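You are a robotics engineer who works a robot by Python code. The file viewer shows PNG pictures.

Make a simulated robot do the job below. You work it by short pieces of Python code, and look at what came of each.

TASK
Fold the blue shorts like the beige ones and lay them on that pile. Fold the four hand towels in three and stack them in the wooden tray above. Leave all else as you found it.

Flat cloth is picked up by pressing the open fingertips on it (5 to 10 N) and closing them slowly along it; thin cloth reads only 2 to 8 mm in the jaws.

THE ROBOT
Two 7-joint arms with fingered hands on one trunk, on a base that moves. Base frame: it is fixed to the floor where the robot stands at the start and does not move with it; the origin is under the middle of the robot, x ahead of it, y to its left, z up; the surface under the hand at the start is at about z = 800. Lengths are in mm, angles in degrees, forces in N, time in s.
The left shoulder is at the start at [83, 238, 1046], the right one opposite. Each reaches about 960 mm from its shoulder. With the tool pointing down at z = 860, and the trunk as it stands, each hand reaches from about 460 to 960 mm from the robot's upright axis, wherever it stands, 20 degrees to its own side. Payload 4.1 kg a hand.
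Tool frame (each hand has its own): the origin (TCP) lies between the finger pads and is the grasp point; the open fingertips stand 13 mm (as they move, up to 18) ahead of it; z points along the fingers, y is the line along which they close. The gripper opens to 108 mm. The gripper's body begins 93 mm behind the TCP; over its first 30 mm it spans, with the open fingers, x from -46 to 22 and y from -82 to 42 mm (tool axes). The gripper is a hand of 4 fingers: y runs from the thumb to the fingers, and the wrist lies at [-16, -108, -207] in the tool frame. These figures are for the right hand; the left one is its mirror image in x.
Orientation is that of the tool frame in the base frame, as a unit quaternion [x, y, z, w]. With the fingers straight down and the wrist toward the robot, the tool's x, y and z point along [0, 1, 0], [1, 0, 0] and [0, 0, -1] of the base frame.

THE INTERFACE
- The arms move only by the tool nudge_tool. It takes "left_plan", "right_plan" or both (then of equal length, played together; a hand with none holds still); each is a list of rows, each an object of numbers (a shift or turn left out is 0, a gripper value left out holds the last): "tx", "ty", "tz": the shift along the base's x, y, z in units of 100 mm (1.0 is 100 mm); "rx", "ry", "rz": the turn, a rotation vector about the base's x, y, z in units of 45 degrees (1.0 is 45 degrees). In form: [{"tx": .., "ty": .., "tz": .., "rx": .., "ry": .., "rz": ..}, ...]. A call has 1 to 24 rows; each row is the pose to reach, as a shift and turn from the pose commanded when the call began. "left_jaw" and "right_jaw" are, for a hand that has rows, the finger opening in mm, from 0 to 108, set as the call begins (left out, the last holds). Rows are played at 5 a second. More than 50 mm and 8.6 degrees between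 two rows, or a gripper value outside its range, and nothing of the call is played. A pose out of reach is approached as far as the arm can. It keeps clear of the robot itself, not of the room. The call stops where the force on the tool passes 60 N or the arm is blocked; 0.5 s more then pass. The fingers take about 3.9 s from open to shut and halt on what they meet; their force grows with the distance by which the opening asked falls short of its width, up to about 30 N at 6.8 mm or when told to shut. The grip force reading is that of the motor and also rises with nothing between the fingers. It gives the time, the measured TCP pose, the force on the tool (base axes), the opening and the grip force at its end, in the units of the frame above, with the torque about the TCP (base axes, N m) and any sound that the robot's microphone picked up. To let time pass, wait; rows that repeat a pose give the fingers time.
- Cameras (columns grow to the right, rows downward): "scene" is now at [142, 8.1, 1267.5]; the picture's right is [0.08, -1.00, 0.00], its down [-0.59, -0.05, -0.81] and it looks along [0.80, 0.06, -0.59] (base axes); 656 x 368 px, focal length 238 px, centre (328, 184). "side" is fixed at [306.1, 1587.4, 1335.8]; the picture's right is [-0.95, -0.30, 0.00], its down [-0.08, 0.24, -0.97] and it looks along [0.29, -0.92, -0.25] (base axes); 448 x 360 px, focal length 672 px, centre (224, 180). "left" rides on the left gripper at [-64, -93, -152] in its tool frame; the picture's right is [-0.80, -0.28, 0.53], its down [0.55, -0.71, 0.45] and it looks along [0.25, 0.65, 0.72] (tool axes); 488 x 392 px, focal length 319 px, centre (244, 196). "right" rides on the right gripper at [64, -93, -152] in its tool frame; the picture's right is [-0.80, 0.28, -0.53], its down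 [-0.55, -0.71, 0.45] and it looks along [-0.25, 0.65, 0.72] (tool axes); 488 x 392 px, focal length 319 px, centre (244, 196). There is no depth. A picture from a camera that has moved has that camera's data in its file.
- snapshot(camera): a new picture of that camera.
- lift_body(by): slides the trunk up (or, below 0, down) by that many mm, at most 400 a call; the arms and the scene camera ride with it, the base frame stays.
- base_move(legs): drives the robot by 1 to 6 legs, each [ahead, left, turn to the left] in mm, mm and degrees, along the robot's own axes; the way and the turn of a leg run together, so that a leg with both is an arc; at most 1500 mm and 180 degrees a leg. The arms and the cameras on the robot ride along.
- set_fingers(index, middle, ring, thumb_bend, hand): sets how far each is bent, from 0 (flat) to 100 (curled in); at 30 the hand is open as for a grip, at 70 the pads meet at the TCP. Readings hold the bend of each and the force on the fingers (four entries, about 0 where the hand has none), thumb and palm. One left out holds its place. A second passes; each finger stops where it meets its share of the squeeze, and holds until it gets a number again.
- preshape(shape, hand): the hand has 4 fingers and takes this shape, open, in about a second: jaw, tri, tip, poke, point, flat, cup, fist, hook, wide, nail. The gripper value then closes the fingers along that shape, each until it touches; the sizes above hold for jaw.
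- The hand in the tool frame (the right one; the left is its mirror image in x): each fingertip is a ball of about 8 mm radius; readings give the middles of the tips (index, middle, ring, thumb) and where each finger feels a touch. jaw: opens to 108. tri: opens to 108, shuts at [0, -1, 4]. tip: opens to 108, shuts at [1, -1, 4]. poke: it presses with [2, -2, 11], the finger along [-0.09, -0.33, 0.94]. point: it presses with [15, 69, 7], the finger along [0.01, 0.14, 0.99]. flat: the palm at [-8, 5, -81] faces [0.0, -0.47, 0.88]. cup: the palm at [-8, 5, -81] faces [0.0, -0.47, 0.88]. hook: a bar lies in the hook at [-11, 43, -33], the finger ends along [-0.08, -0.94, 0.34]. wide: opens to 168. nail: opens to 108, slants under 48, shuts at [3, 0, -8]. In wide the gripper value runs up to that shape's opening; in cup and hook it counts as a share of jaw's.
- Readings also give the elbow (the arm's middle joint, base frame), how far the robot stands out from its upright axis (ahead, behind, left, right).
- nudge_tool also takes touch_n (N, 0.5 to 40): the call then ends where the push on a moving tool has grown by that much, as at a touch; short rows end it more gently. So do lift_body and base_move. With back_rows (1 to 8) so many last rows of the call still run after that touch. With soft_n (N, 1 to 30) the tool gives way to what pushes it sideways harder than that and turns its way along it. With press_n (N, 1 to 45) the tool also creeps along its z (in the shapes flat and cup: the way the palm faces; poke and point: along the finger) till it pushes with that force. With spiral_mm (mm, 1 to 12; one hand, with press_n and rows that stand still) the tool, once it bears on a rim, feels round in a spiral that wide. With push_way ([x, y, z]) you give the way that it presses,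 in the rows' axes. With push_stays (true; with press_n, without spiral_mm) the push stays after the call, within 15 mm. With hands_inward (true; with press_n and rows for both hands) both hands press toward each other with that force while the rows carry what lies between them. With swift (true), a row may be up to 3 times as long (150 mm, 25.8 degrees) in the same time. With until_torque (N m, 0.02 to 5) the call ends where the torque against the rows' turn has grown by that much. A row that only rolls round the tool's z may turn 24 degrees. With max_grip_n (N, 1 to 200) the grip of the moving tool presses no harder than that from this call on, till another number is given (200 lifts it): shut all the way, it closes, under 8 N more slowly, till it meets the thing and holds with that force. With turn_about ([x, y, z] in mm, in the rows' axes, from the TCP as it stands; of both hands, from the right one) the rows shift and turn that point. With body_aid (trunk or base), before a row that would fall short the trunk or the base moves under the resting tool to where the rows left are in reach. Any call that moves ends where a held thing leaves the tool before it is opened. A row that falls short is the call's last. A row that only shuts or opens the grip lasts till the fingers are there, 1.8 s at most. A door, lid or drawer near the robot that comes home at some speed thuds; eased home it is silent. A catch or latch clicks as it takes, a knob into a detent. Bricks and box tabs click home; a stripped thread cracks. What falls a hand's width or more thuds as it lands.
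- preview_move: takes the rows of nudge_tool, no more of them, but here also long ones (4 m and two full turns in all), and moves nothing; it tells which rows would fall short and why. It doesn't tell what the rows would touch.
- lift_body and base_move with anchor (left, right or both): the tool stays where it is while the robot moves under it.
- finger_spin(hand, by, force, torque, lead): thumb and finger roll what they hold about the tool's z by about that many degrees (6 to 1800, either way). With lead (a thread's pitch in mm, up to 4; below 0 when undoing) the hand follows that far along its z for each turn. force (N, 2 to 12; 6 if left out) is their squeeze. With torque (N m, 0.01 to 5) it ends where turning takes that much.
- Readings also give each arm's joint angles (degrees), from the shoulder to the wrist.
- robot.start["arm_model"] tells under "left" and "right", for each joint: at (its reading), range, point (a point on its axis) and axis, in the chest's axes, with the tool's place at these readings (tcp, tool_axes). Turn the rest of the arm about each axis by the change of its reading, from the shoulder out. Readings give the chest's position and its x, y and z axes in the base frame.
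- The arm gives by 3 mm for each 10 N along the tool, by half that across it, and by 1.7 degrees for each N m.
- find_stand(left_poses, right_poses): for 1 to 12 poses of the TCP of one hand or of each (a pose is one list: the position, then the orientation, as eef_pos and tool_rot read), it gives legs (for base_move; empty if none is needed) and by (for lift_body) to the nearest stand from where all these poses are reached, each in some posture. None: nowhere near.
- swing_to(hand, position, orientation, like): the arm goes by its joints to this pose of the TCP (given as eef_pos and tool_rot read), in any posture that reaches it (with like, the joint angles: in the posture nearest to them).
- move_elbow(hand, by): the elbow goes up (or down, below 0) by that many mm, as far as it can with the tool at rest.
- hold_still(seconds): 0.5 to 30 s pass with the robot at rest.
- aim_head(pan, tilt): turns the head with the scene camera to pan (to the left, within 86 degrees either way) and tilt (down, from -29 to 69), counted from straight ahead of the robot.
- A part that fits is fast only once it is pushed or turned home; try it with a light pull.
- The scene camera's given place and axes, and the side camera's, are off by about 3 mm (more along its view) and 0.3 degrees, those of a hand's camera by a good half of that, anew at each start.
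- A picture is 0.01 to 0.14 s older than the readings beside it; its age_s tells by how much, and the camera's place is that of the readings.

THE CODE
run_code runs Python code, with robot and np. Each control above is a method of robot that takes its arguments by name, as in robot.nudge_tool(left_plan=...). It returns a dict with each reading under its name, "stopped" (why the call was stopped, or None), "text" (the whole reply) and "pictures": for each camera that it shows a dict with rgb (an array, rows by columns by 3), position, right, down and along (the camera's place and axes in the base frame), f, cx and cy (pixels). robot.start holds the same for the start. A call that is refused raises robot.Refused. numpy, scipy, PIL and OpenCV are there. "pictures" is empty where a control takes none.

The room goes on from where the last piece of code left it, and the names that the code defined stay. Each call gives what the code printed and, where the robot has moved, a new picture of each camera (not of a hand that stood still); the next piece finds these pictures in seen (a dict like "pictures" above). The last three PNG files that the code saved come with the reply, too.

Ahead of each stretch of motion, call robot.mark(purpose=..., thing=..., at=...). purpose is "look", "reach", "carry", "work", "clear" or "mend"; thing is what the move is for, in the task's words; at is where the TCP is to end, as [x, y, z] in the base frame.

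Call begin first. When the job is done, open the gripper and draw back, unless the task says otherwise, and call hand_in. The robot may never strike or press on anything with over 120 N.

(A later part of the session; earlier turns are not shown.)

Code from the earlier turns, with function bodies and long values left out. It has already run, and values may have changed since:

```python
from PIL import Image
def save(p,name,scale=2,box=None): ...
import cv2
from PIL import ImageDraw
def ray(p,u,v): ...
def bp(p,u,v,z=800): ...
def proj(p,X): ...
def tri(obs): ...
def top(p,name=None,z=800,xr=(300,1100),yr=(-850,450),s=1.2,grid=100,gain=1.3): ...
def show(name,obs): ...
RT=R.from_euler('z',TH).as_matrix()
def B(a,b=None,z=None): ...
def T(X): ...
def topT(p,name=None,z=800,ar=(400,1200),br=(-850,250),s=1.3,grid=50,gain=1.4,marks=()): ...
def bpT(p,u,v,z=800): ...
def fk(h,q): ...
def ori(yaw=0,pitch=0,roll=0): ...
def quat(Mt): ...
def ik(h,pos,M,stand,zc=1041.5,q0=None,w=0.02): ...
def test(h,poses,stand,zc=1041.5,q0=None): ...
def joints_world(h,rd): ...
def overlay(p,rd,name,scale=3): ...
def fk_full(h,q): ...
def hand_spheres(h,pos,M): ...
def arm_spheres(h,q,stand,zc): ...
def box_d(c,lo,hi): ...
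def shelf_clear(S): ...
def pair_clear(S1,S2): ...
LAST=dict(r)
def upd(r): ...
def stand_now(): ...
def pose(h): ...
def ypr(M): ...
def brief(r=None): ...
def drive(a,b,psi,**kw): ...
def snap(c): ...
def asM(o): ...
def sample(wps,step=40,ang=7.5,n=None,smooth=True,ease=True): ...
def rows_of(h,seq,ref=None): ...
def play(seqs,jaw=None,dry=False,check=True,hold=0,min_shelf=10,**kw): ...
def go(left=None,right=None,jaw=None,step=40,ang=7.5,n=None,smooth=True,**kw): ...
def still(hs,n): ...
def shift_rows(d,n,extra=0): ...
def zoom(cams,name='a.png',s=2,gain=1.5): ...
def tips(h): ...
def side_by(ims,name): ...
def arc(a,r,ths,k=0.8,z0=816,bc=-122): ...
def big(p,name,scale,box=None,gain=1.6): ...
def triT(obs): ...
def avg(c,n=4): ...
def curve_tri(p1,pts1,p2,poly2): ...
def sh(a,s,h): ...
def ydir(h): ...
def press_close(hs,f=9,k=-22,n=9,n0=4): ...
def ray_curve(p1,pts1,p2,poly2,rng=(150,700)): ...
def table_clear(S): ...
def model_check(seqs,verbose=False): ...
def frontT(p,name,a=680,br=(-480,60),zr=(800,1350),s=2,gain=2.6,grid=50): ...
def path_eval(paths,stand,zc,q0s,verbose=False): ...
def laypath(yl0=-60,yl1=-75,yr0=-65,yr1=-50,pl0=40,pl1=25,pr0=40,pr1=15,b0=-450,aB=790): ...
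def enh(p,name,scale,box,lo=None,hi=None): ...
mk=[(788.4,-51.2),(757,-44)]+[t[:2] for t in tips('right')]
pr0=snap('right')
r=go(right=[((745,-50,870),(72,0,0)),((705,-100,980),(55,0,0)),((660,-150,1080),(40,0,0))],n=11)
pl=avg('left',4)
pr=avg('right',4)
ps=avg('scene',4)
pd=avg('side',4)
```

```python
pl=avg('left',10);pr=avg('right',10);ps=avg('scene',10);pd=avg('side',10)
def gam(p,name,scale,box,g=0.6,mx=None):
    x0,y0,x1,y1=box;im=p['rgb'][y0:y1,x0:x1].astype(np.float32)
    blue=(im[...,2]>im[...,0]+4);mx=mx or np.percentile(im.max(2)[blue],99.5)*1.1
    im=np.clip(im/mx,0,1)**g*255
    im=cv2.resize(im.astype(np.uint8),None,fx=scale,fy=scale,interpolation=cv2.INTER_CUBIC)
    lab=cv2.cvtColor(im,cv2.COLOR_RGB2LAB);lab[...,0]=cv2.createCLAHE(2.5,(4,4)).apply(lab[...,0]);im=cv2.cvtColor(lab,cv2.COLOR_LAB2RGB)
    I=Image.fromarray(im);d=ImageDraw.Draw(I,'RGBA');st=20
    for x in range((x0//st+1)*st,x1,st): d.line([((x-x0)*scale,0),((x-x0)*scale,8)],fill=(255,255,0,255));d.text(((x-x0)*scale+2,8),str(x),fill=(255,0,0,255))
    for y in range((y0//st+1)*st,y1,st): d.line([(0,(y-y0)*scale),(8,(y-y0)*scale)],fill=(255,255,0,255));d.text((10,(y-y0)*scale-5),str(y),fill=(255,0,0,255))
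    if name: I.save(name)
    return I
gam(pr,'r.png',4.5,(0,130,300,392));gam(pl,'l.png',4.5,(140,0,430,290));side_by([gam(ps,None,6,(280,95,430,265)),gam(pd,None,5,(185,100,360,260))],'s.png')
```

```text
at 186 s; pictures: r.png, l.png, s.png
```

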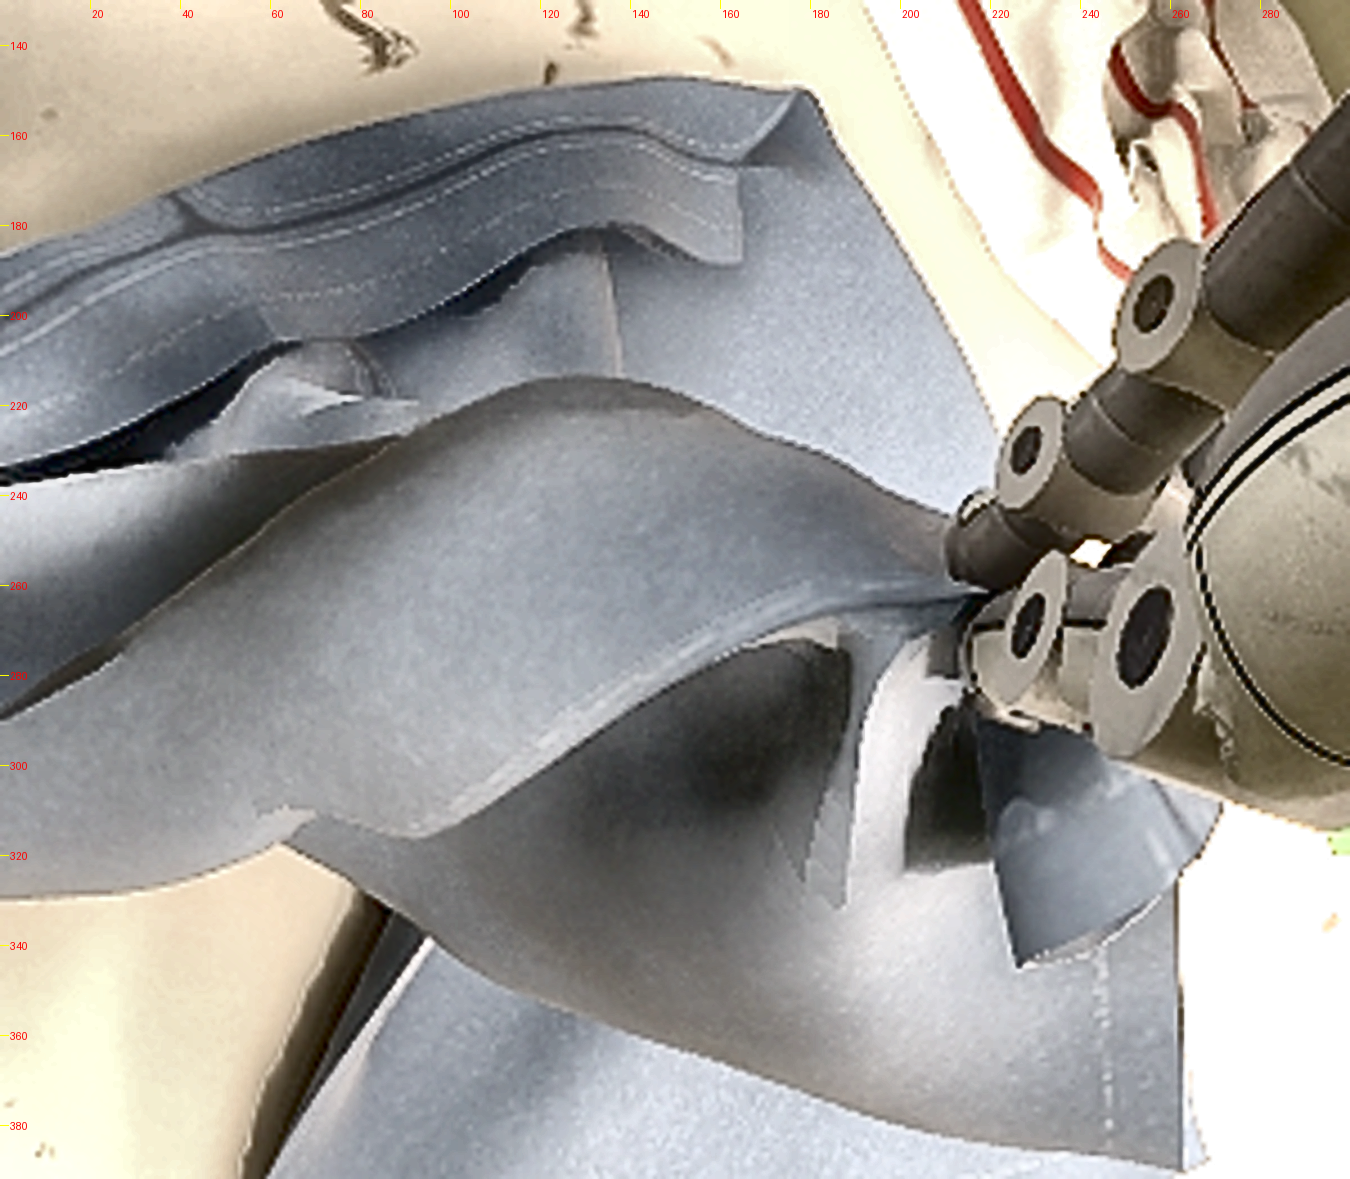

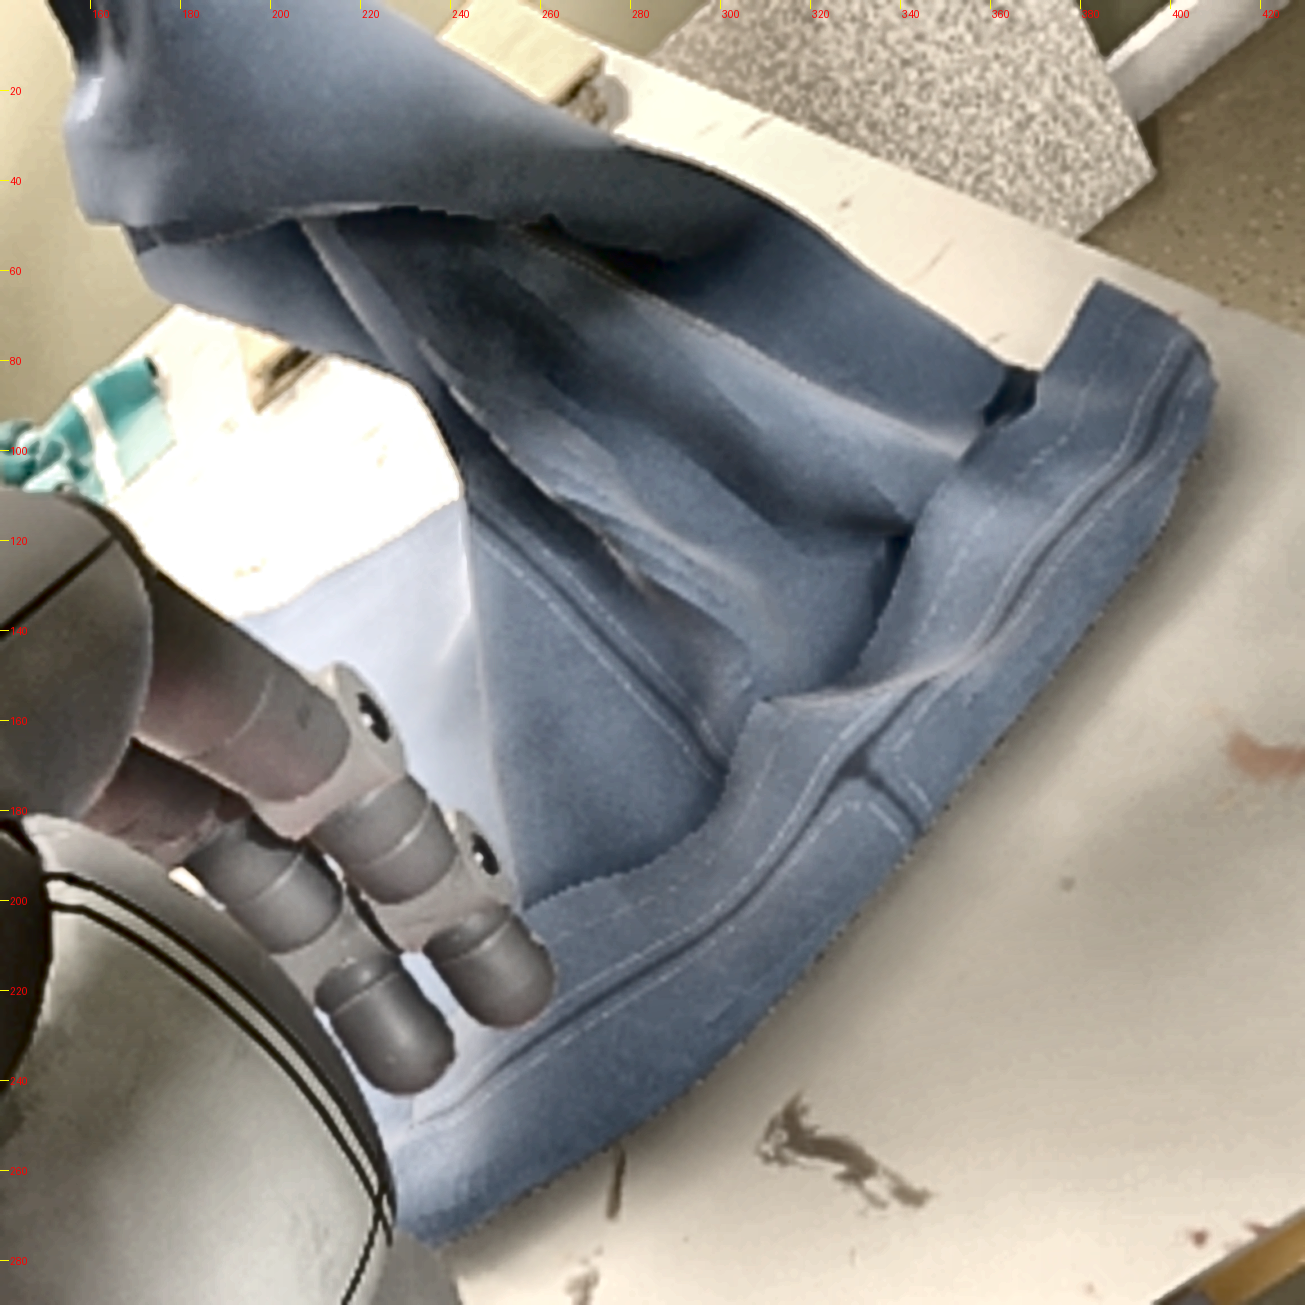

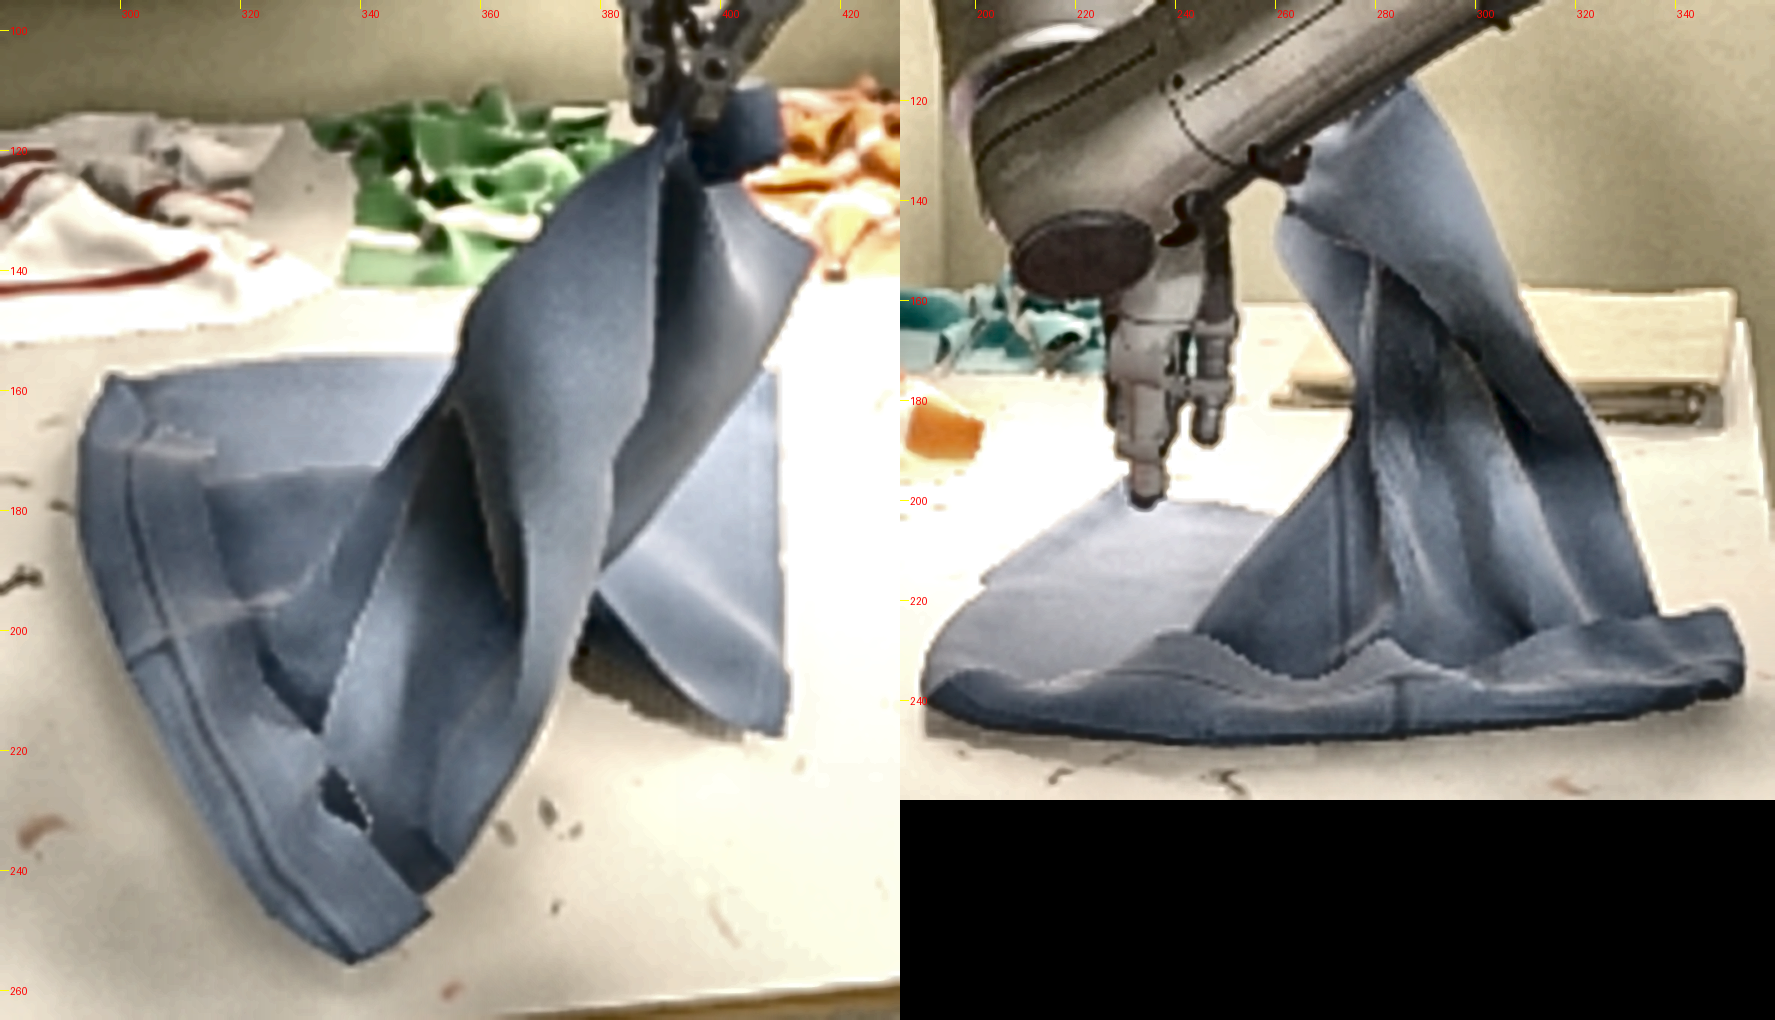

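```python
print('cornerB',triT([(pr,164.5,188.5),(ps,315.5,170)]))
print('bandseamB',triT([(pr,164,167),(ps,302.5,168.5)]))
print('foldB',triT([(pr,178,150),(ps,298,157.5)]))
print('apex',triT([(pr,136,179.5),(pd,240,226)]))
print('T',triT([(pr,44,180),(ps,308,201),(pl,330,169),(pd,285,235.5)]))
print('peak',triT([(pr,60,206),(pl,309,156),(pd,281,228)]))
print('cornerA',triT([(ps,352,247),(pl,384,62),(pd,349,221.5)]))
print('endA',triT([(ps,338,255),(pl,403,74)]))
print('edgeA',triT([(ps,341.5,233),(pl,370,90)]))
side_by([topT(ps,None,z=812,ar=(440,900),br=(-150,200),s=2.2,gain=2.2,grid=20),topT(pr,None,z=812,ar=(440,900),br=(-150,200),s=2.2,gain=2.6,grid=20)],'t.png')
print(robot.preview_move(left_plan=rows_of('left',sample({'left':[((760,60,900),(-105,0,0)),((770,35,825),(-105,0,0))]})['left']))['text'])
```

```text
cornerB (array([792.8,  22.3, 801. ]), [array([-0.1,  0.2]), array([-0.1, -0.1])])
bandseamB (array([813.5,  65.4, 792.6]), [array([ 0.1, -0.2]), array([0.1, 0.1])])
foldB (array([832. ,  77. , 825.8]), [array([ 0.4, -0.7]), array([0.3, 0.3])])
apex (array([737.4,  30. , 835.2]), [array([-0., -0.]), array([0., 0.])])
T (array([630.3,  53.5, 827.2]), [array([ 0.7, -0.4]), array([-0.3,  1.4]), array([-1.7,  0.2]), array([-0.1, -0.7])])
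peak (array([638.7,  14.1, 829.7]), [array([ 2.1, -0.6]), array([-0.5,  0.7]), array([1.4, 0.1])])
cornerA (array([479.8, -44.3, 833.6]), [array([-0.2, -0.9]), array([-1.4,  0.3]), array([1.3, 0.7])])
endA (array([471.7, -12.9, 817.4]), [array([ 0.8, -1.2]), array([2.6, 0.2])])
edgeA (array([519.6, -24.4, 827.1]), [array([-0.6,  0.9]), array([-2.1, -0.3])])
left hand would fall short: row 1, 2, 3, 4, 5, 6, 7, 8 (row 1: joint 1, 2 at its end (1 is at the shoulder); short by 35.0 mm and 2.0 degrees; another posture of the arm reaches the last pose; with body_aid the robot looks for a place from which the rows are in reach)
left fingertips at the last pose, as now bent (base frame): [[744.0, 123.0, 821.0], [763.0, 121.0, 821.0], [781.0, 118.0, 825.0], [762.0, 181.0, 822.0]]
at 186 s; pictures: scene, side, t.png
```

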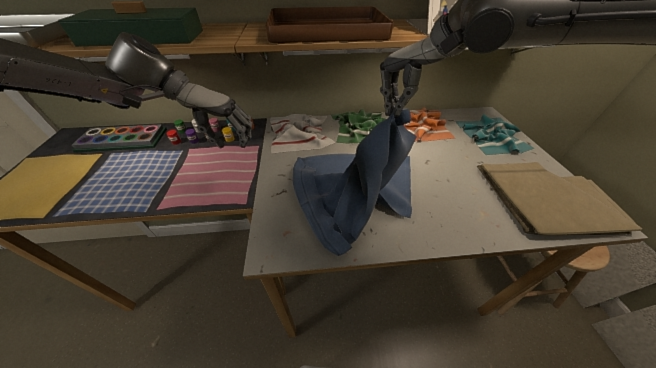

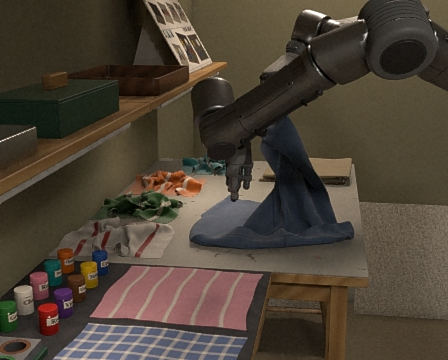

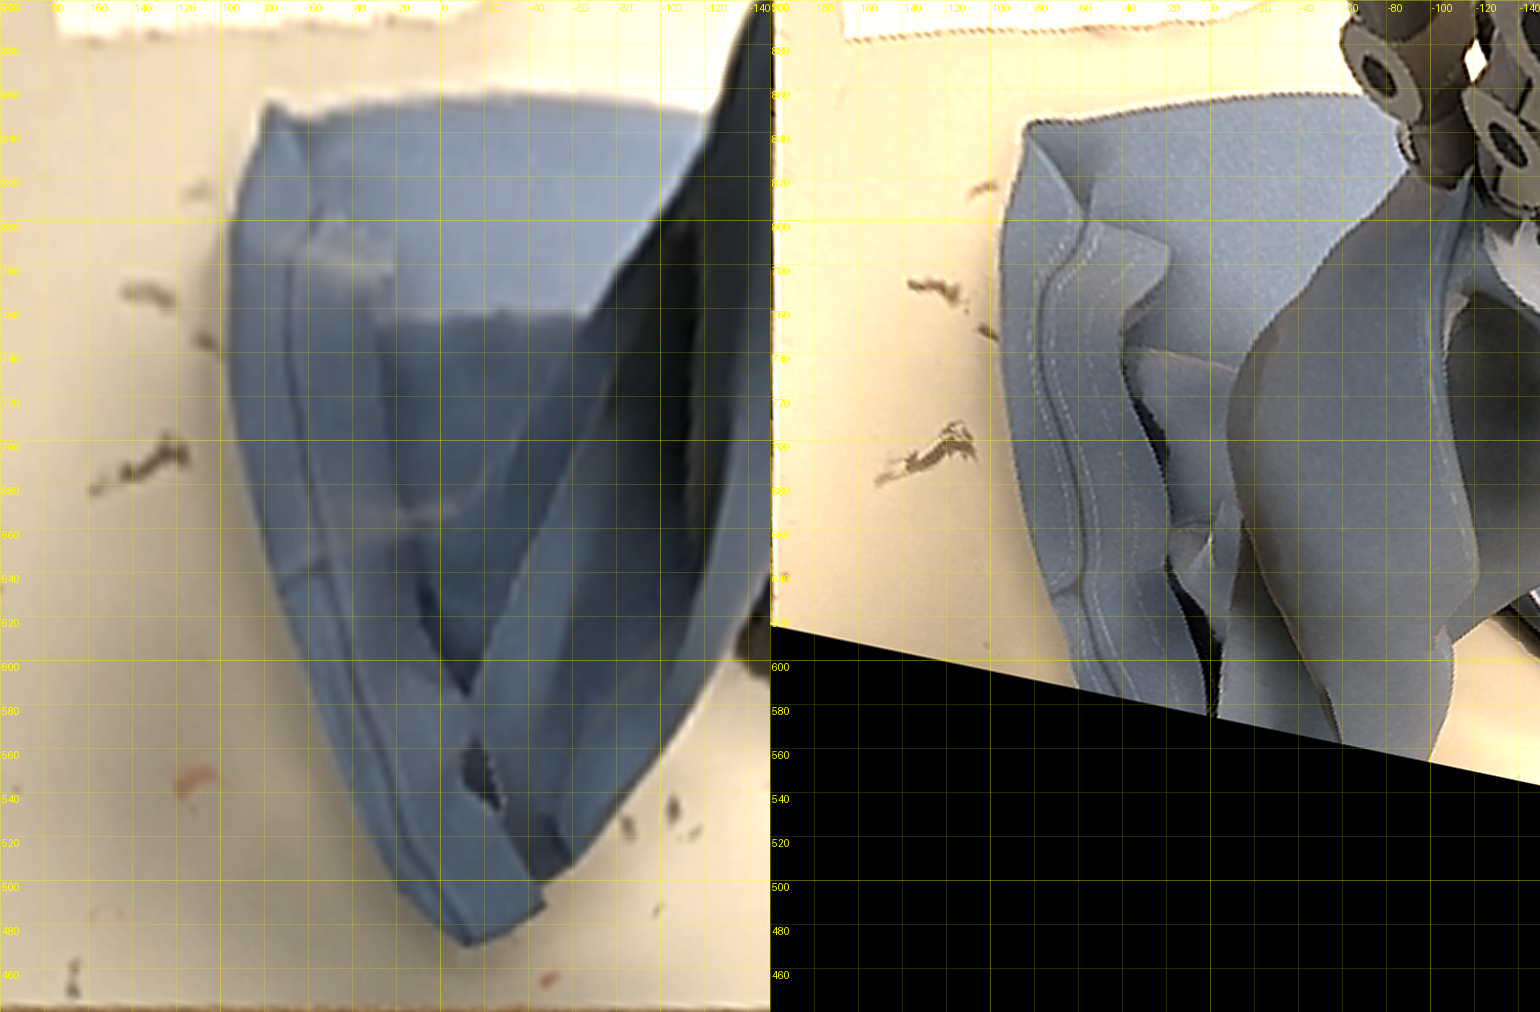

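```python
robot.mark(purpose='work',thing='blue shorts, lay the upper leg over the lower one',at=B(735,-235,835).tolist())
r=go(right=[((690,-200,960),(40,0,0)),((728,-232,860),(40,-5,0)),((738,-240,832),(40,-8,0))],n=10);brief(r)
robot.mark(purpose='clear',thing='blue shorts, upper leg',at=B(750,-60,950).tolist())
r=upd(robot.nudge_tool(right_plan=shift_rows([3,-3,4],4),right_jaw=44))
r=go(right=[((742,-235,900),(45,0,0)),((745,-90,960),(62,0,0))],n=8);brief(r)
pl=avg('left',6);pr=avg('right',6);ps=avg('scene',6);pd=avg('side',6)
side_by([topT(ps,None,z=812,ar=(440,900),br=(-350,200),s=1.6,gain=2.2,grid=50),topT(pr,None,z=812,ar=(440,900),br=(-350,200),s=1.6,gain=2.6,grid=50)],'t.png')
gam(pr,'r.png',4,(0,120,300,392))
```

```text
10 rows {'shelf': 109, 'pair': 321, 'table': 136, 'err': 0} reach ok
stopped: None | t 188.6 {}
left [713.  230.7 980.9] ypr [-95.    8.2   0.2] F [ 0.  -1.7 -0.8] gap 43.5 grip 0.2 ff [0.1, 0.1, 0.0, 0.1, 0.0, 0.0] q [-66. 146.  37.  82.   6.  58.  72.]
right [ 736.8 -240.   832. ] ypr [39.9 -8.2 -0.1] F [0.  1.6 1.3] gap 0.0 grip 29.6 ff [0.1, 0.1, 0.0, 0.1, 0.0, 0.1] q [ 85.  53. -94.  92.  92. -40.   5.]
stand [ 59.   61.6 -10.7] 1122.2
8 rows {'shelf': 109, 'pair': 235, 'table': 191, 'err': 0} reach ok
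stopped: None | t 192.6 {}
left [713.  230.1 981.1] ypr [-95.    8.1   0.1] F [ 0.6 -0.8 -0.6] gap 43.5 grip 0.0 ff [0.0, 0.0, 0.0, 0.0, 0.0, 0.0] q [-66. 146.  37.  82.   6.  58.  72.]
right [744.8 -89.5 959.8] ypr [62.   0.3 -0.2] F [-0.1  1.2  0.7] gap 44.7 grip 0.1 ff [0.0, 0.0, 0.1, 0.0, 0.0, 0.1] q [ 92.  46. -82.  91. 108. -47. -14.]
stand [ 59.   61.5 -10.7] 1122.2
at 193 s; pictures: scene, right, side, t.png, r.png
```

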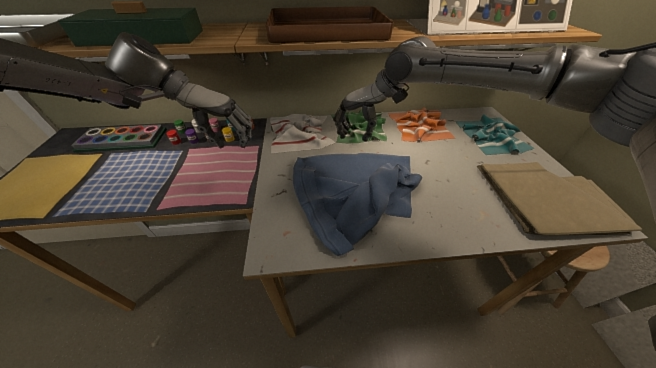

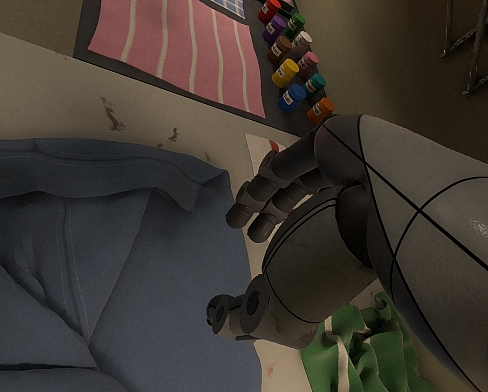

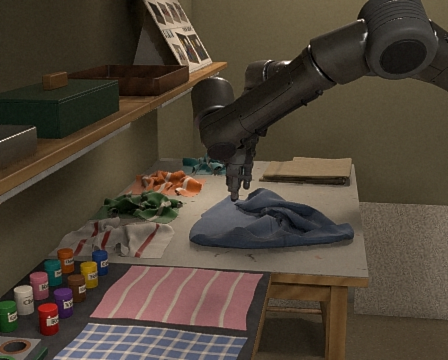

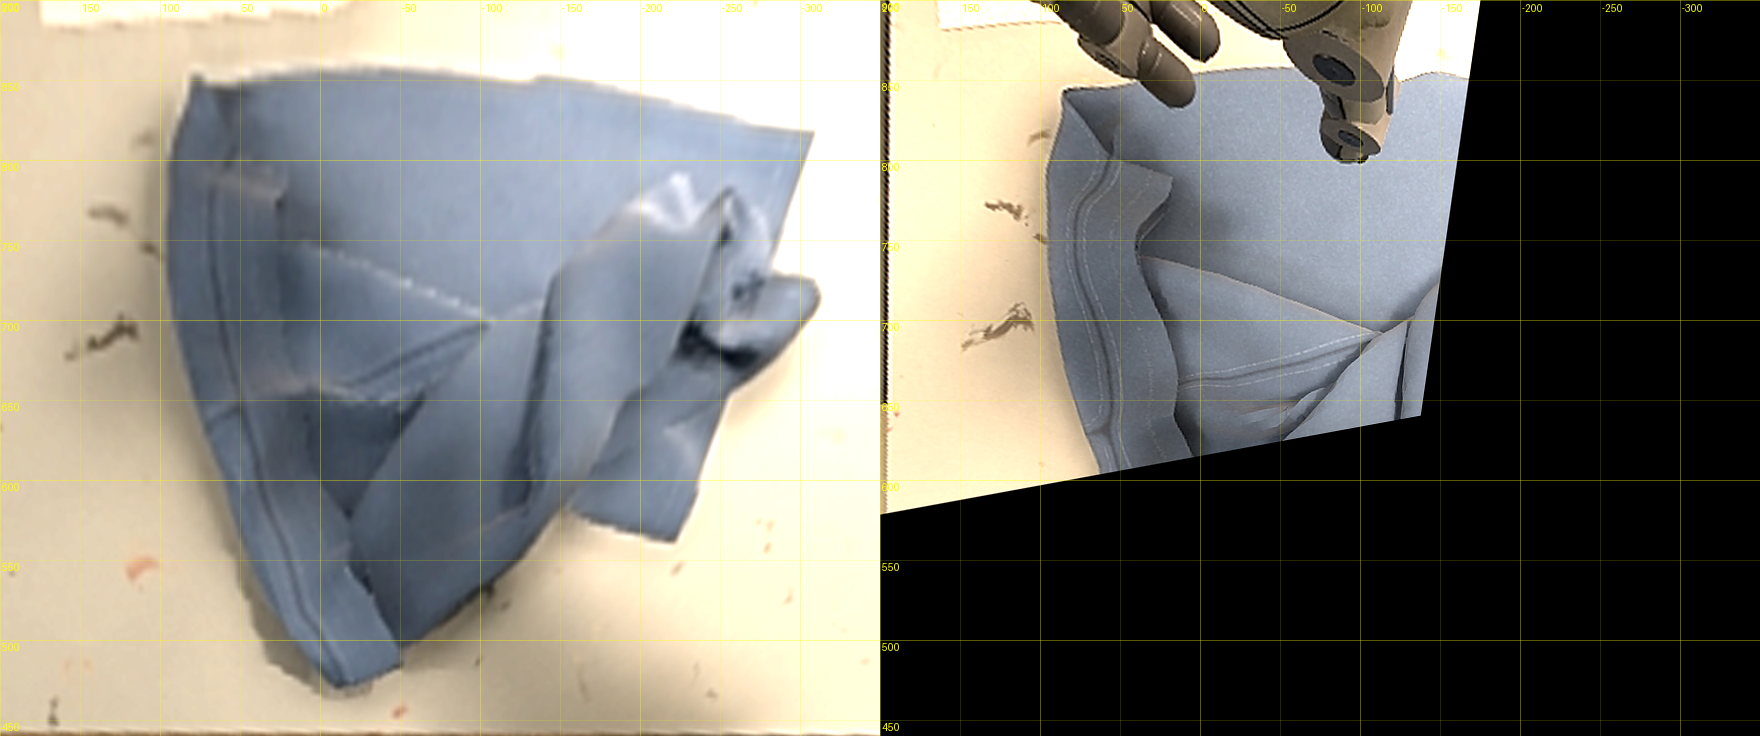

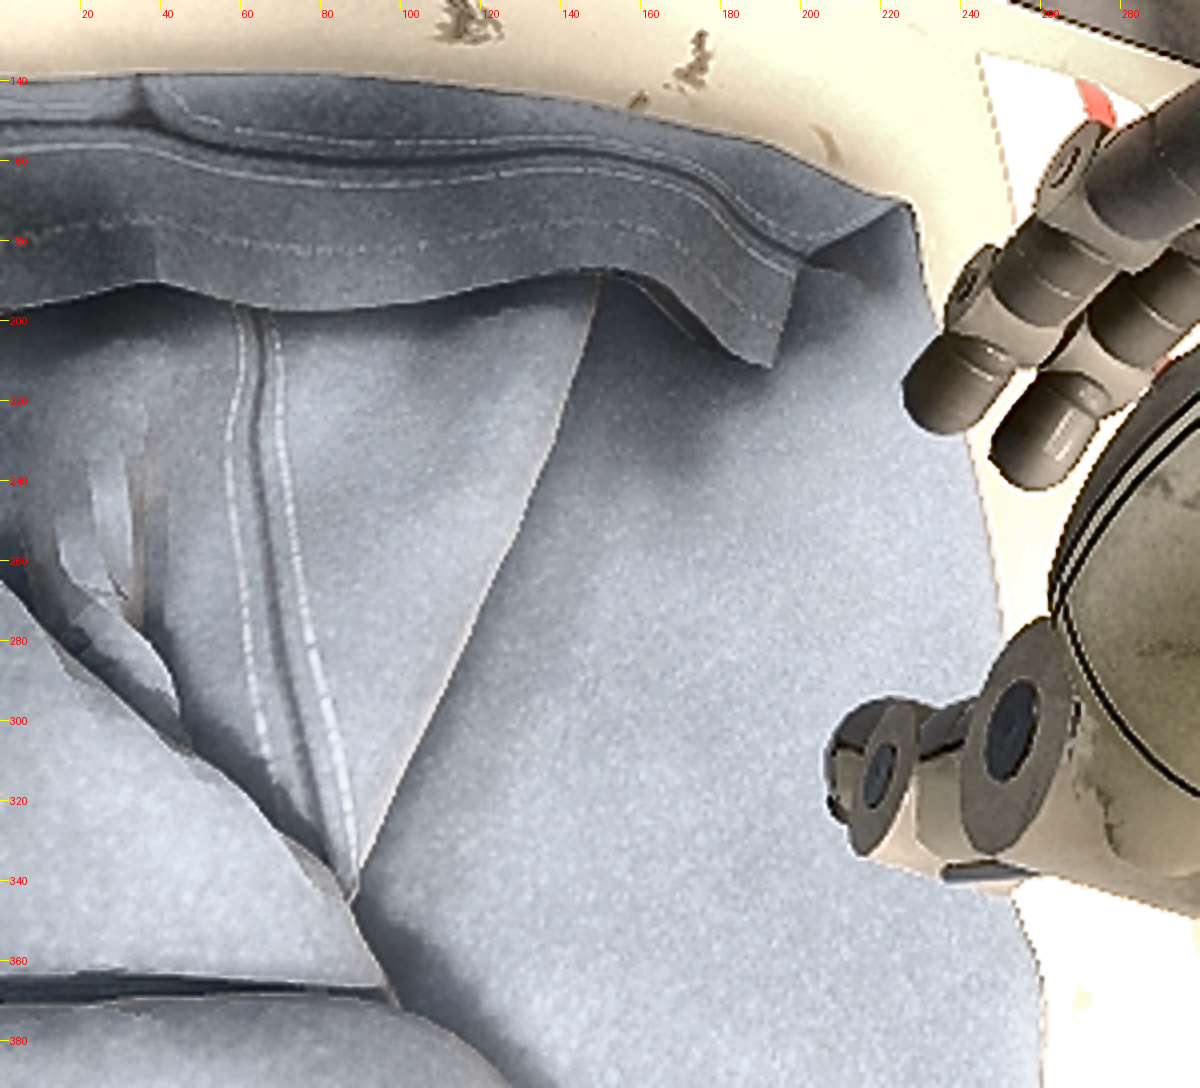

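```python
def rayT(p,u,v):
    o,d=ray(p,u,v);return T(o),RT.T@d
def ray_plane(p,u,v,P0,n):
    o,d=rayT(p,u,v);n=np.array(n,float);return o+d*((np.array(P0,float)-o)@n)/(d@n)
print('cornerB',triT([(pr,193,211.5),(ps,315.5,170)]),bpT(pr,193,211.5,807))
print('apex',triT([(pr,150,187),(pd,240,226)]))
for uv in [(130,190),(150,187),(160,189),(168,194),(176,201),(185,208),(193,211.5)]:
    print(uv,np.round(ray_plane(pr,*uv,(788,21,0),(0.12,1,0))))
print('ridge',[np.round(bpT(pr,147,200,z)) for z in (815,825,835)])
# left postures for the turn
LP=[((490,-25,900),(-125,0,0)),((490,-25,828),(-125,0,0)),((500,70,880),(-110,0,0)),((560,70,940),(-70,0,0)),((640,70,970),(-25,0,0)),((720,90,930),(25,0,0)),((790,130,870),(62,0,0)),((800,170,825),(68,-15,0))]
st,zc=stand_now()
for q0 in ([97,67,-110,124,-37,16,96],[60,80,-80,130,0,-20,20],[90,30,-90,130,90,-30,-40],[40,90,-60,130,-90,-20,120]):
    print('---',q0,path_eval({'left':LP},st,zc,{'left':q0},True))
```

```text
cornerB (array([793.8,  22.6, 801.3]), [array([-0.7,  0.7]), array([-0.2, -0.3])]) [792.   20.7 807. ]
apex (array([735.4,  27.7, 833.7]), [array([ 2.6, -0.1]), array([1. , 0.4])])
(130, 190) [717.  29. 817.]
(150, 187) [733.  28. 833.]
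(160, 189) [743.  26. 834.]
(168, 194) [753.  25. 829.]
(176, 201) [766.  24. 820.]
(185, 208) [781.  22. 810.]
(193, 211.5) [792.  21. 807.]
ridge [array([736.,  22., 815.]), array([733.,  17., 825.]), array([729.,  11., 835.])]
left [490 -25 900] (-125, 0, 0) 0 [ 103.   48. -115.  110.  -32.   33.  102.] elbow [ 546.  349. 1264.] bd 405
left [490 -25 828] (-125, 0, 0) 0 [  96.   44. -117.  107.  -34.   28.   99.] elbow [ 561.  337. 1214.] bd 405
left [500  70 880] (-110, 0, 0) 0 [ 102.   63. -123.  119.  -37.   23.  106.] elbow [ 509.  444. 1268.] bd 404
left [560  70 940] (-70, 0, 0) 0 [ 126.   60. -144.  123.  -34.    2.  143.] elbow [ 466.  413. 1373.] bd 391
left [640  70 970] (-25, 0, 0) 0 [ 132.   53. -144.  132.   38.  -31.  118.] elbow [ 457.  364. 1409.] bd 428
left [720  90 930] (25, 0, 0) 0 [ 128.   37. -140.  118.   73.  -50.  140.] elbow [ 490.  259. 1387.] bd 439
left [790 130 870] (62, 0, 0) 0 [ 114.   30. -136.   93.   98.  -65.  145.] elbow [ 537.  224. 1301.] bd 493
left [800 170 825] (68, -15, 0) 0 [ 107.   39. -132.   89.  103.  -57.  138.] elbow [ 552.  292. 1267.] bd 533
--- [97, 67, -110, 124, -37, 16, 96] {'err': 0, 'jm': 3, 'body': 391, 'shelf': 89, 'pair': 999, 'table': 126}
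left [490 -25 900] (-125, 0, 0) 0 [ 73.  48. -66. 127. 101. -59. -25.] elbow [ 550.  398. 1106.] bd 391
left [490 -25 828] (-125, 0, 0) 0 [ 67.  45. -71. 125.  93. -56. -28.] elbow [ 544.  397. 1061.] bd 391
left [500  70 880] (-110, 0, 0) 0 [ 65.  64. -66. 138.  94. -53. -17.] elbow [ 495.  504. 1111.] bd 390
left [560  70 940] (-70, 0, 0) 0 [ 63.  66. -59. 140.  70. -60.  32.] elbow [ 487.  515. 1111.] bd 382
left [640  70 970] (-25, 0, 0) 0 [ 68.  58. -60. 134.  54. -85.  75.] elbow [ 520.  465. 1109.] bd 391
left [720  90 930] (25, 0, 0) 0 [  70.   45.  -64.  116.   48. -110.  111.] elbow [ 550.  390. 1078.] bd 449
left [790 130 870] (62, 0, 0) 0 [  74.   39.  -74.   91.   57. -112.  135.] elbow [ 562.  344. 1085.] bd 533
left [800 170 825] (68, -15, 0) 0 [  67.   45.  -67.   88.   63. -102.  133.] elbow [ 545.  392. 1060.] bd 555
--- [60, 80, -80, 130, 0, -20, 20] {'err': 0, 'jm': 3, 'body': 382, 'shelf': 89, 'pair': 999, 'table': 126}
left [490 -25 900] (-125, 0, 0) 0 [ 92.  51. -87. 127. 112. -41. -32.] elbow [ 551.  381. 1212.] bd 391
left [490 -25 828] (-125, 0, 0) 0 [ 86.  47. -93. 125. 102. -37. -31.] elbow [ 559.  371. 1169.] bd 391
left [500  70 880] (-110, 0, 0) 0 [ 88.  67. -94. 138.  99. -34. -20.] elbow [ 503.  481. 1215.] bd 389
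left [560  70 940] (-70, 0, 0) 0 [ 82.  72. -83. 141.  67. -45.  38.] elbow [ 484.  512. 1200.] bd 386
left [640  70 970] (-25, 0, 0) 0 [ 85.  64. -81. 135.  55. -71.  83.] elbow [ 513.  471. 1201.] bd 396
left [720  90 930] (25, 0, 0) 0 [ 85.  51. -84. 118.  58. -96. 121.] elbow [ 552.  394. 1176.] bd 448
left [790 130 870] (62, 0, 0) 0 [  81.   41.  -85.   92.   65. -105.  140.] elbow [ 566.  342. 1131.] bd 535
left [800 170 825] (68, -15, 0) 0 [ 74.  47. -79.  89.  71. -94. 136.] elbow [ 552.  393. 1105.] bd 560
--- [90, 30, -90, 130, 90, -30, -40] {'err': 0, 'jm': 3, 'body': 386, 'shelf': 89, 'pair': 999, 'table': 126}
left [490 -25 900] (-125, 0, 0) 0 [ 79.  48. -80. 105. -64.  54. 127.] elbow [ 556.  386. 1134.] bd 405
left [490 -25 828] (-125, 0, 0) 0 [ 73.  45. -83. 102. -68.  50. 124.] elbow [ 554.  382. 1091.] bd 405
left [500  70 880] (-110, 0, 0) 0 [ 73.  64. -81. 115. -68.  47. 134.] elbow [ 506.  490. 1143.] bd 404
left [560  70 940] (-70, 0, 0) 0 [ 122.   63. -135.  120.  -60.   10.  169.] elbow [ 472.  428. 1356.] bd 391
left [640  70 970] (-25, 0, 0) 98 [ 124.   59. -144.  108.  -28.    6.  169.] elbow [ 476.  405. 1366.] bd 502
left [720  90 930] (25, 0, 0) 0 [ 130.   34. -144.  118.   74.  -46.  141.] elbow [ 481.  240. 1397.] bd 430
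left [790 130 870] (62, 0, 0) 0 [ 116.   28. -139.   93.  101.  -62.  145.] elbow [ 533.  212. 1306.] bd 488
left [800 170 825] (68, -15, 0) 0 [ 108.   37. -135.   89.  105.  -55.  138.] elbow [ 551.  281. 1273.] bd 530
--- [40, 90, -60, 130, -90, -20, 120] {'err': 98, 'jm': 3, 'body': 391, 'shelf': 89, 'pair': 999, 'table': 126}
at 193 s; pictures: none, as the robot has not moved
```

```python
def swing_check(h,q1,n=12):
    st,zc=stand_now();q0=np.array(LAST[h+'_joint angles'],float);o='left' if h=='right' else 'right'
    So=arm_spheres(o,np.array(LAST[o+'_joint angles'],float),st,zc)[0]
    for u in np.linspace(0,1,n):
        S,p,M=arm_spheres(h,q0+(q1-q0)*u,st,zc)
        print(np.round(p),ypr(M),'shelf',round(shelf_clear(S)),'pair',round(pair_clear(S,So)),'table',round(table_clear(S)))
st,zc=stand_now()
q1,e,P=ik('left',(505,-5,935),ori(-122,10,0),st,zc,np.array([92,51,-87,127,112,-41,-32.]));print(np.round(q1),e)
swing_check('left',q1)
```

```text
[ 85.  58. -78. 125. 124. -43. -42.] 0.004314475039016769
[702. 235. 987.] [-94.8   8.    0.7] shelf 110 pair 227 table 276
[ 751.  292. 1070.] [-82.9  14.6  16.3] shelf 111 pair 292 table 336
[ 780.  363. 1138.] [-67.3  24.6  27.4] shelf 94 pair 379 table 360
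[ 793.  436. 1173.] [-50.   36.2  31.4] shelf 89 pair 460 table 355
[ 799.  489. 1167.] [-36.2  44.3  28.7] shelf 82 pair 511 table 329
[ 807.  501. 1125.] [-29.9  46.4  22.3] shelf 72 pair 517 table 295
[ 817.  458. 1066.] [-31.4  43.9  15.2] shelf 61 pair 471 table 266
[ 814.  362. 1013.] [-40.   39.2   9.3] shelf 80 pair 376 table 236
[783. 235. 977.] [-54.8  33.8   5.6] shelf 105 pair 249 table 220
[713. 111. 959.] [-74.5  27.6   4.1] shelf 161 pair 126 table 216
[612.  24. 947.] [-97.6  19.7   3.2] shelf 194 pair 94 table 219
[505.  -5. 935.] [-122.   10.    0.] shelf 241 pair 130 table 221
at 193 s; pictures: none, as the robot has not moved
```

```python
print(np.round(T(LAST['left_elbow'])) if 'left_elbow' in LAST else [k for k in LAST if 'elbow' in k])
robot.mark(purpose='reach',thing='blue shorts, near waist corner',at=B(490,-22,828).tolist())
r=upd(robot.move_elbow(hand='left',by=330));brief(r);print(r['text'][:300])
print([(k,np.round(T(v))) for k,v in r.items() if 'elbow' in k])
```

```text
[ 441.  479. 1297.]
stopped: None | t 193.1 {}
left [713.2 230.8 980.7] ypr [-95.    8.1   0.1] F [ 1.  -0.7 -0.1] gap 43.5 grip 0.0 ff [0.0, 0.0, 0.0, 0.0, 0.0, 0.0] q [-66. 146.  37.  82.   6.  58.  72.]
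right [745.3 -88.5 959.8] ypr [62.   0.3 -0.2] F [-0.3  1.   0.8] gap 44.7 grip 0.1 ff [0.0, 0.1, 0.1, 0.0, 0.0, 0.0] q [ 92.  46. -82.  91. 108. -47. -14.]
stand [ 59.   61.6 -10.7] 1122.2
clock: 193.1
left_eef_pos: [669.5, 337.2, 980.7]
left_tool_rot: [0.997, 0.033, 0.003, 0.071]
left_ft_force: [1.1, -0.5, -0.1]
left_torque: [-0.09, 0.03, -0.15]
left_finger_gap: 43.5
left_grip_force: 0.0
left_shape: jaw
left_bend: [54.0, 54.0, 54.0, 54.0]
left_finger forces: [0.0, 0.0, 0.0, 0.0, 0.0,
[('left_elbow', array([ 441.,  479., 1297.])), ('right_elbow', array([ 425., -393., 1209.]))]
at 193 s; pictures: scene, side
```

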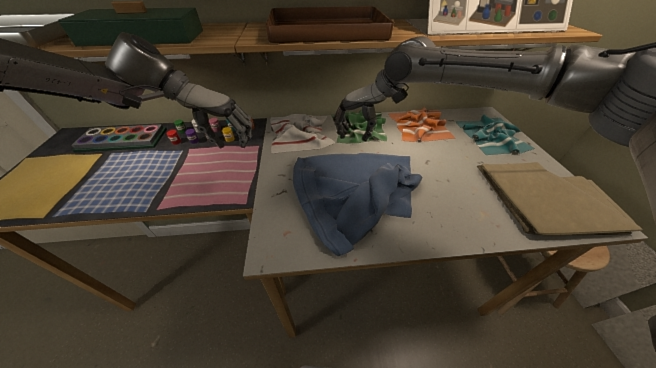

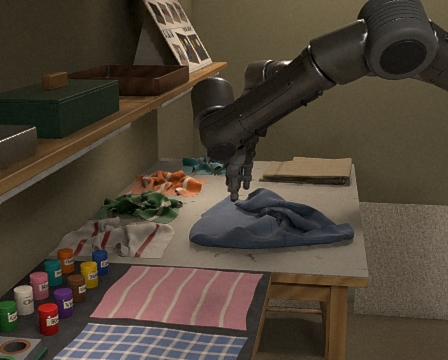

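```python
def swing_stats(h,q0,q1,n=15):
    st,zc=stand_now();o='left' if h=='right' else 'right'
    So=arm_spheres(o,np.array(LAST[o+'_joint angles'],float),st,zc)[0];ps_=[];sc_=pc=tc=999
    for u in np.linspace(0,1,n):
        S,p,M=arm_spheres(h,q0+(q1-q0)*u,st,zc);ps_.append(p);sc_=min(sc_,shelf_clear(S));pc=min(pc,pair_clear(S,So));tc=min(tc,table_clear(S))
    ps_=np.array(ps_);d=ps_[-1]-ps_[0];t=np.clip((ps_-ps_[0])@d/(d@d+1e-9),0,1)
    dev=np.linalg.norm(ps_-ps_[0]-t[:,None]*d,axis=1).max()
    return dict(dev=round(dev),amax=round(ps_[:,0].max()),zmin=round(ps_[:,2].min()),shelf=round(sc_),pair=round(pc),table=round(tc))
q0=np.array(LAST['left_joint angles'],float)
for pos,o in [((505,-5,935),(-122,10,0)),((520,150,950),(-100,10,0)),((520,300,960),(-70,10,0)),((560,400,980),(-40,15,0))]:
    for like in ([92,51,-87,127,112,-41,-32.],[50,70,-50,130,90,-60,0.],[20,100,-30,130,60,-50,30.]):
        q1,e,P=ik('left',pos,ori(*o),st,zc,np.array(like))
        print(pos,o,np.round(q1),round(e),swing_stats('left',q0,q1))
for wp in [[((560,330,980),(-70,10,0))],[((600,250,960),(-60,10,0))],[((560,200,930),(-95,10,0))],[((620,380,980),(-40,15,0))]]:
    print(wp,robot.preview_move(left_plan=rows_of('left',sample({'left':wp})['left']))['text'][:200])
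```

```text
(505, -5, 935) (-122, 10, 0) [ 85.  58. -78. 125. 124. -43. -42.] 0 {'dev': 325, 'amax': 818, 'zmin': 935, 'shelf': 63, 'pair': 93, 'table': 216}
(505, -5, 935) (-122, 10, 0) [ 59.  49. -46. 126. 107. -67. -29.] 0 {'dev': 333, 'amax': 803, 'zmin': 925, 'shelf': 72, 'pair': 113, 'table': 161}
(505, -5, 935) (-122, 10, 0) [ 54.  44. -39. 126. 104. -74. -27.] 0 {'dev': 341, 'amax': 803, 'zmin': 913, 'shelf': 75, 'pair': 115, 'table': 130}
(520, 150, 950) (-100, 10, 0) [ 86.  88. -84. 138. 126. -35. -40.] 0 {'dev': 294, 'amax': 783, 'zmin': 950, 'shelf': 100, 'pair': 221, 'table': 236}
(520, 150, 950) (-100, 10, 0) [ 44.  78. -33. 138. 112. -56. -26.] 0 {'dev': 268, 'amax': 793, 'zmin': 950, 'shelf': 87, 'pair': 227, 'table': 236}
(520, 150, 950) (-100, 10, 0) [ 37.  71. -23. 138. 108. -64. -23.] 0 {'dev': 274, 'amax': 796, 'zmin': 950, 'shelf': 84, 'pair': 227, 'table': 196}
(520, 300, 960) (-70, 10, 0) [ 140.  120. -144.  141.  114.  -40.  -28.] 8 {'dev': 411, 'amax': 769, 'zmin': 960, 'shelf': 109, 'pair': 227, 'table': 246}
(520, 300, 960) (-70, 10, 0) [-23.  93.  27. 141. 111. -46. -19.] 0 {'dev': 176, 'amax': 781, 'zmin': 960, 'shelf': 90, 'pair': 227, 'table': 246}
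(520, 300, 960) (-70, 10, 0) [-23.  93.  27. 141. 111. -45. -19.] 0 {'dev': 176, 'amax': 781, 'zmin': 960, 'shelf': 90, 'pair': 227, 'table': 246}
(560, 400, 980) (-40, 15, 0) [ 44. 129. -61. 141. 125.  -8. -21.] 0 {'dev': 216, 'amax': 761, 'zmin': 980, 'shelf': 109, 'pair': 227, 'table': 259}
(560, 400, 980) (-40, 15, 0) [ -8.  56.  39. 141.  84. -81.   3.] 0 {'dev': 284, 'amax': 791, 'zmin': 980, 'shelf': 88, 'pair': 227, 'table': 198}
(560, 400, 980) (-40, 15, 0) [ -0. 144. -43. 141.  84.  26.  18.] 1 {'dev': 39, 'amax': 702, 'zmin': 980, 'shelf': 109, 'pair': 227, 'table': 259}
[((560, 330, 980), (-70, 10, 0))] every row is in reach
left fingertips at the last pose, as now bent (base frame): [[510.0, 380.0, 981.0], [527.0, 390.0, 981.0], [543.0, 398.0, 985.0], [492.0, 437.0, 971.0]]
[((600, 250, 960), (-60, 10, 0))] every row is in reach
left fingertips at the last pose, as now bent (base frame): [[567.0, 309.0, 961.0], [582.0, 321.0, 961.0], [596.0, 332.0, 965.0], [540.0, 362.0, 951.0]]
[((560, 200, 930), (-95, 10, 0))] every row is in reach
left fingertips at the last pose, as now bent (base frame): [[517.0, 252.0, 931.0], [536.0, 253.0, 931.0], [554.0, 254.0, 935.0], [525.0, 311.0, 921.0]]
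[((620, 380, 980), (-40, 15, 0))] every row is in reach
left fingertips at the last pose, as now bent (base frame): [[576.0, 446.0, 983.0], [586.0, 462.0, 983.0], [595.0, 478.0, 987.0], [533.0, 486.0, 969.0]]
at 193 s; pictures: scene, side
```

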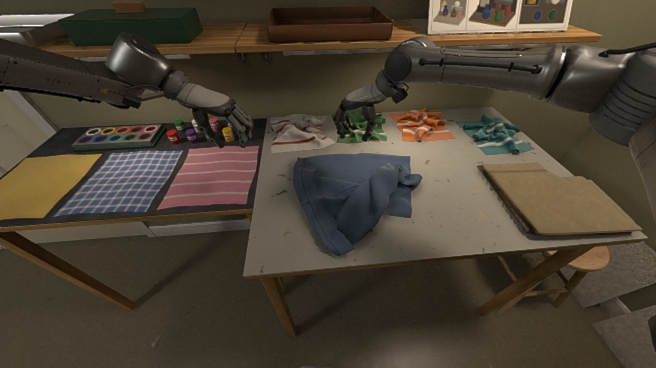

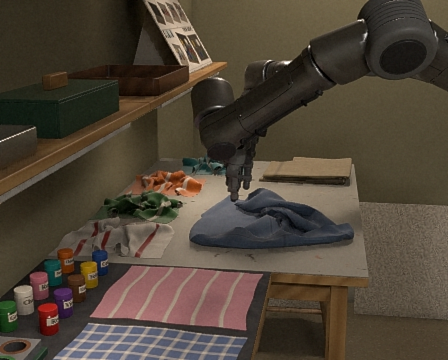

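```python
r=go(left=[((560,200,945),(-95,10,0))],check=False,n=5,jaw=36);brief(r)
q0=np.array(LAST['left_joint angles'],float)
for like in ([92,51,-87,127,112,-41,-32.],[70,50,-60,130,100,-60,-30.]):
    q1,e,P=ik('left',(500,5,930),ori(-122,10,0),st,zc,np.array(like));print(np.round(q1),swing_stats('left',q0,q1))
```

```text
stopped: None | t 195.2 {}
left [560.3 198.2 944.2] ypr [-95.2  10.2  -0.1] F [ 2.3 -1.4 -0.2] gap 35.3 grip 0.1 ff [0.0, 0.0, 0.0, 0.0, 0.1, 0.0] q [-57. 133.  31. 117.  -0.  35.  72.]
right [745.3 -88.6 959.8] ypr [62.   0.3 -0.2] F [-0.1  0.   0.1] gap 44.7 grip 0.0 ff [0.0, 0.1, 0.0, 0.0, 0.0, 0.1] q [ 92.  46. -82.  91. 108. -47. -14.]
stand [ 59.   61.5 -10.7] 1122.5
[ 85.  60. -78. 127. 124. -42. -43.] {'dev': 252, 'amax': 738, 'zmin': 930, 'shelf': 142, 'pair': 113, 'table': 211}
[ 65.  54. -55. 128. 111. -58. -32.] {'dev': 262, 'amax': 737, 'zmin': 930, 'shelf': 144, 'pair': 128, 'table': 195}
at 195 s; pictures: scene, left, side
```

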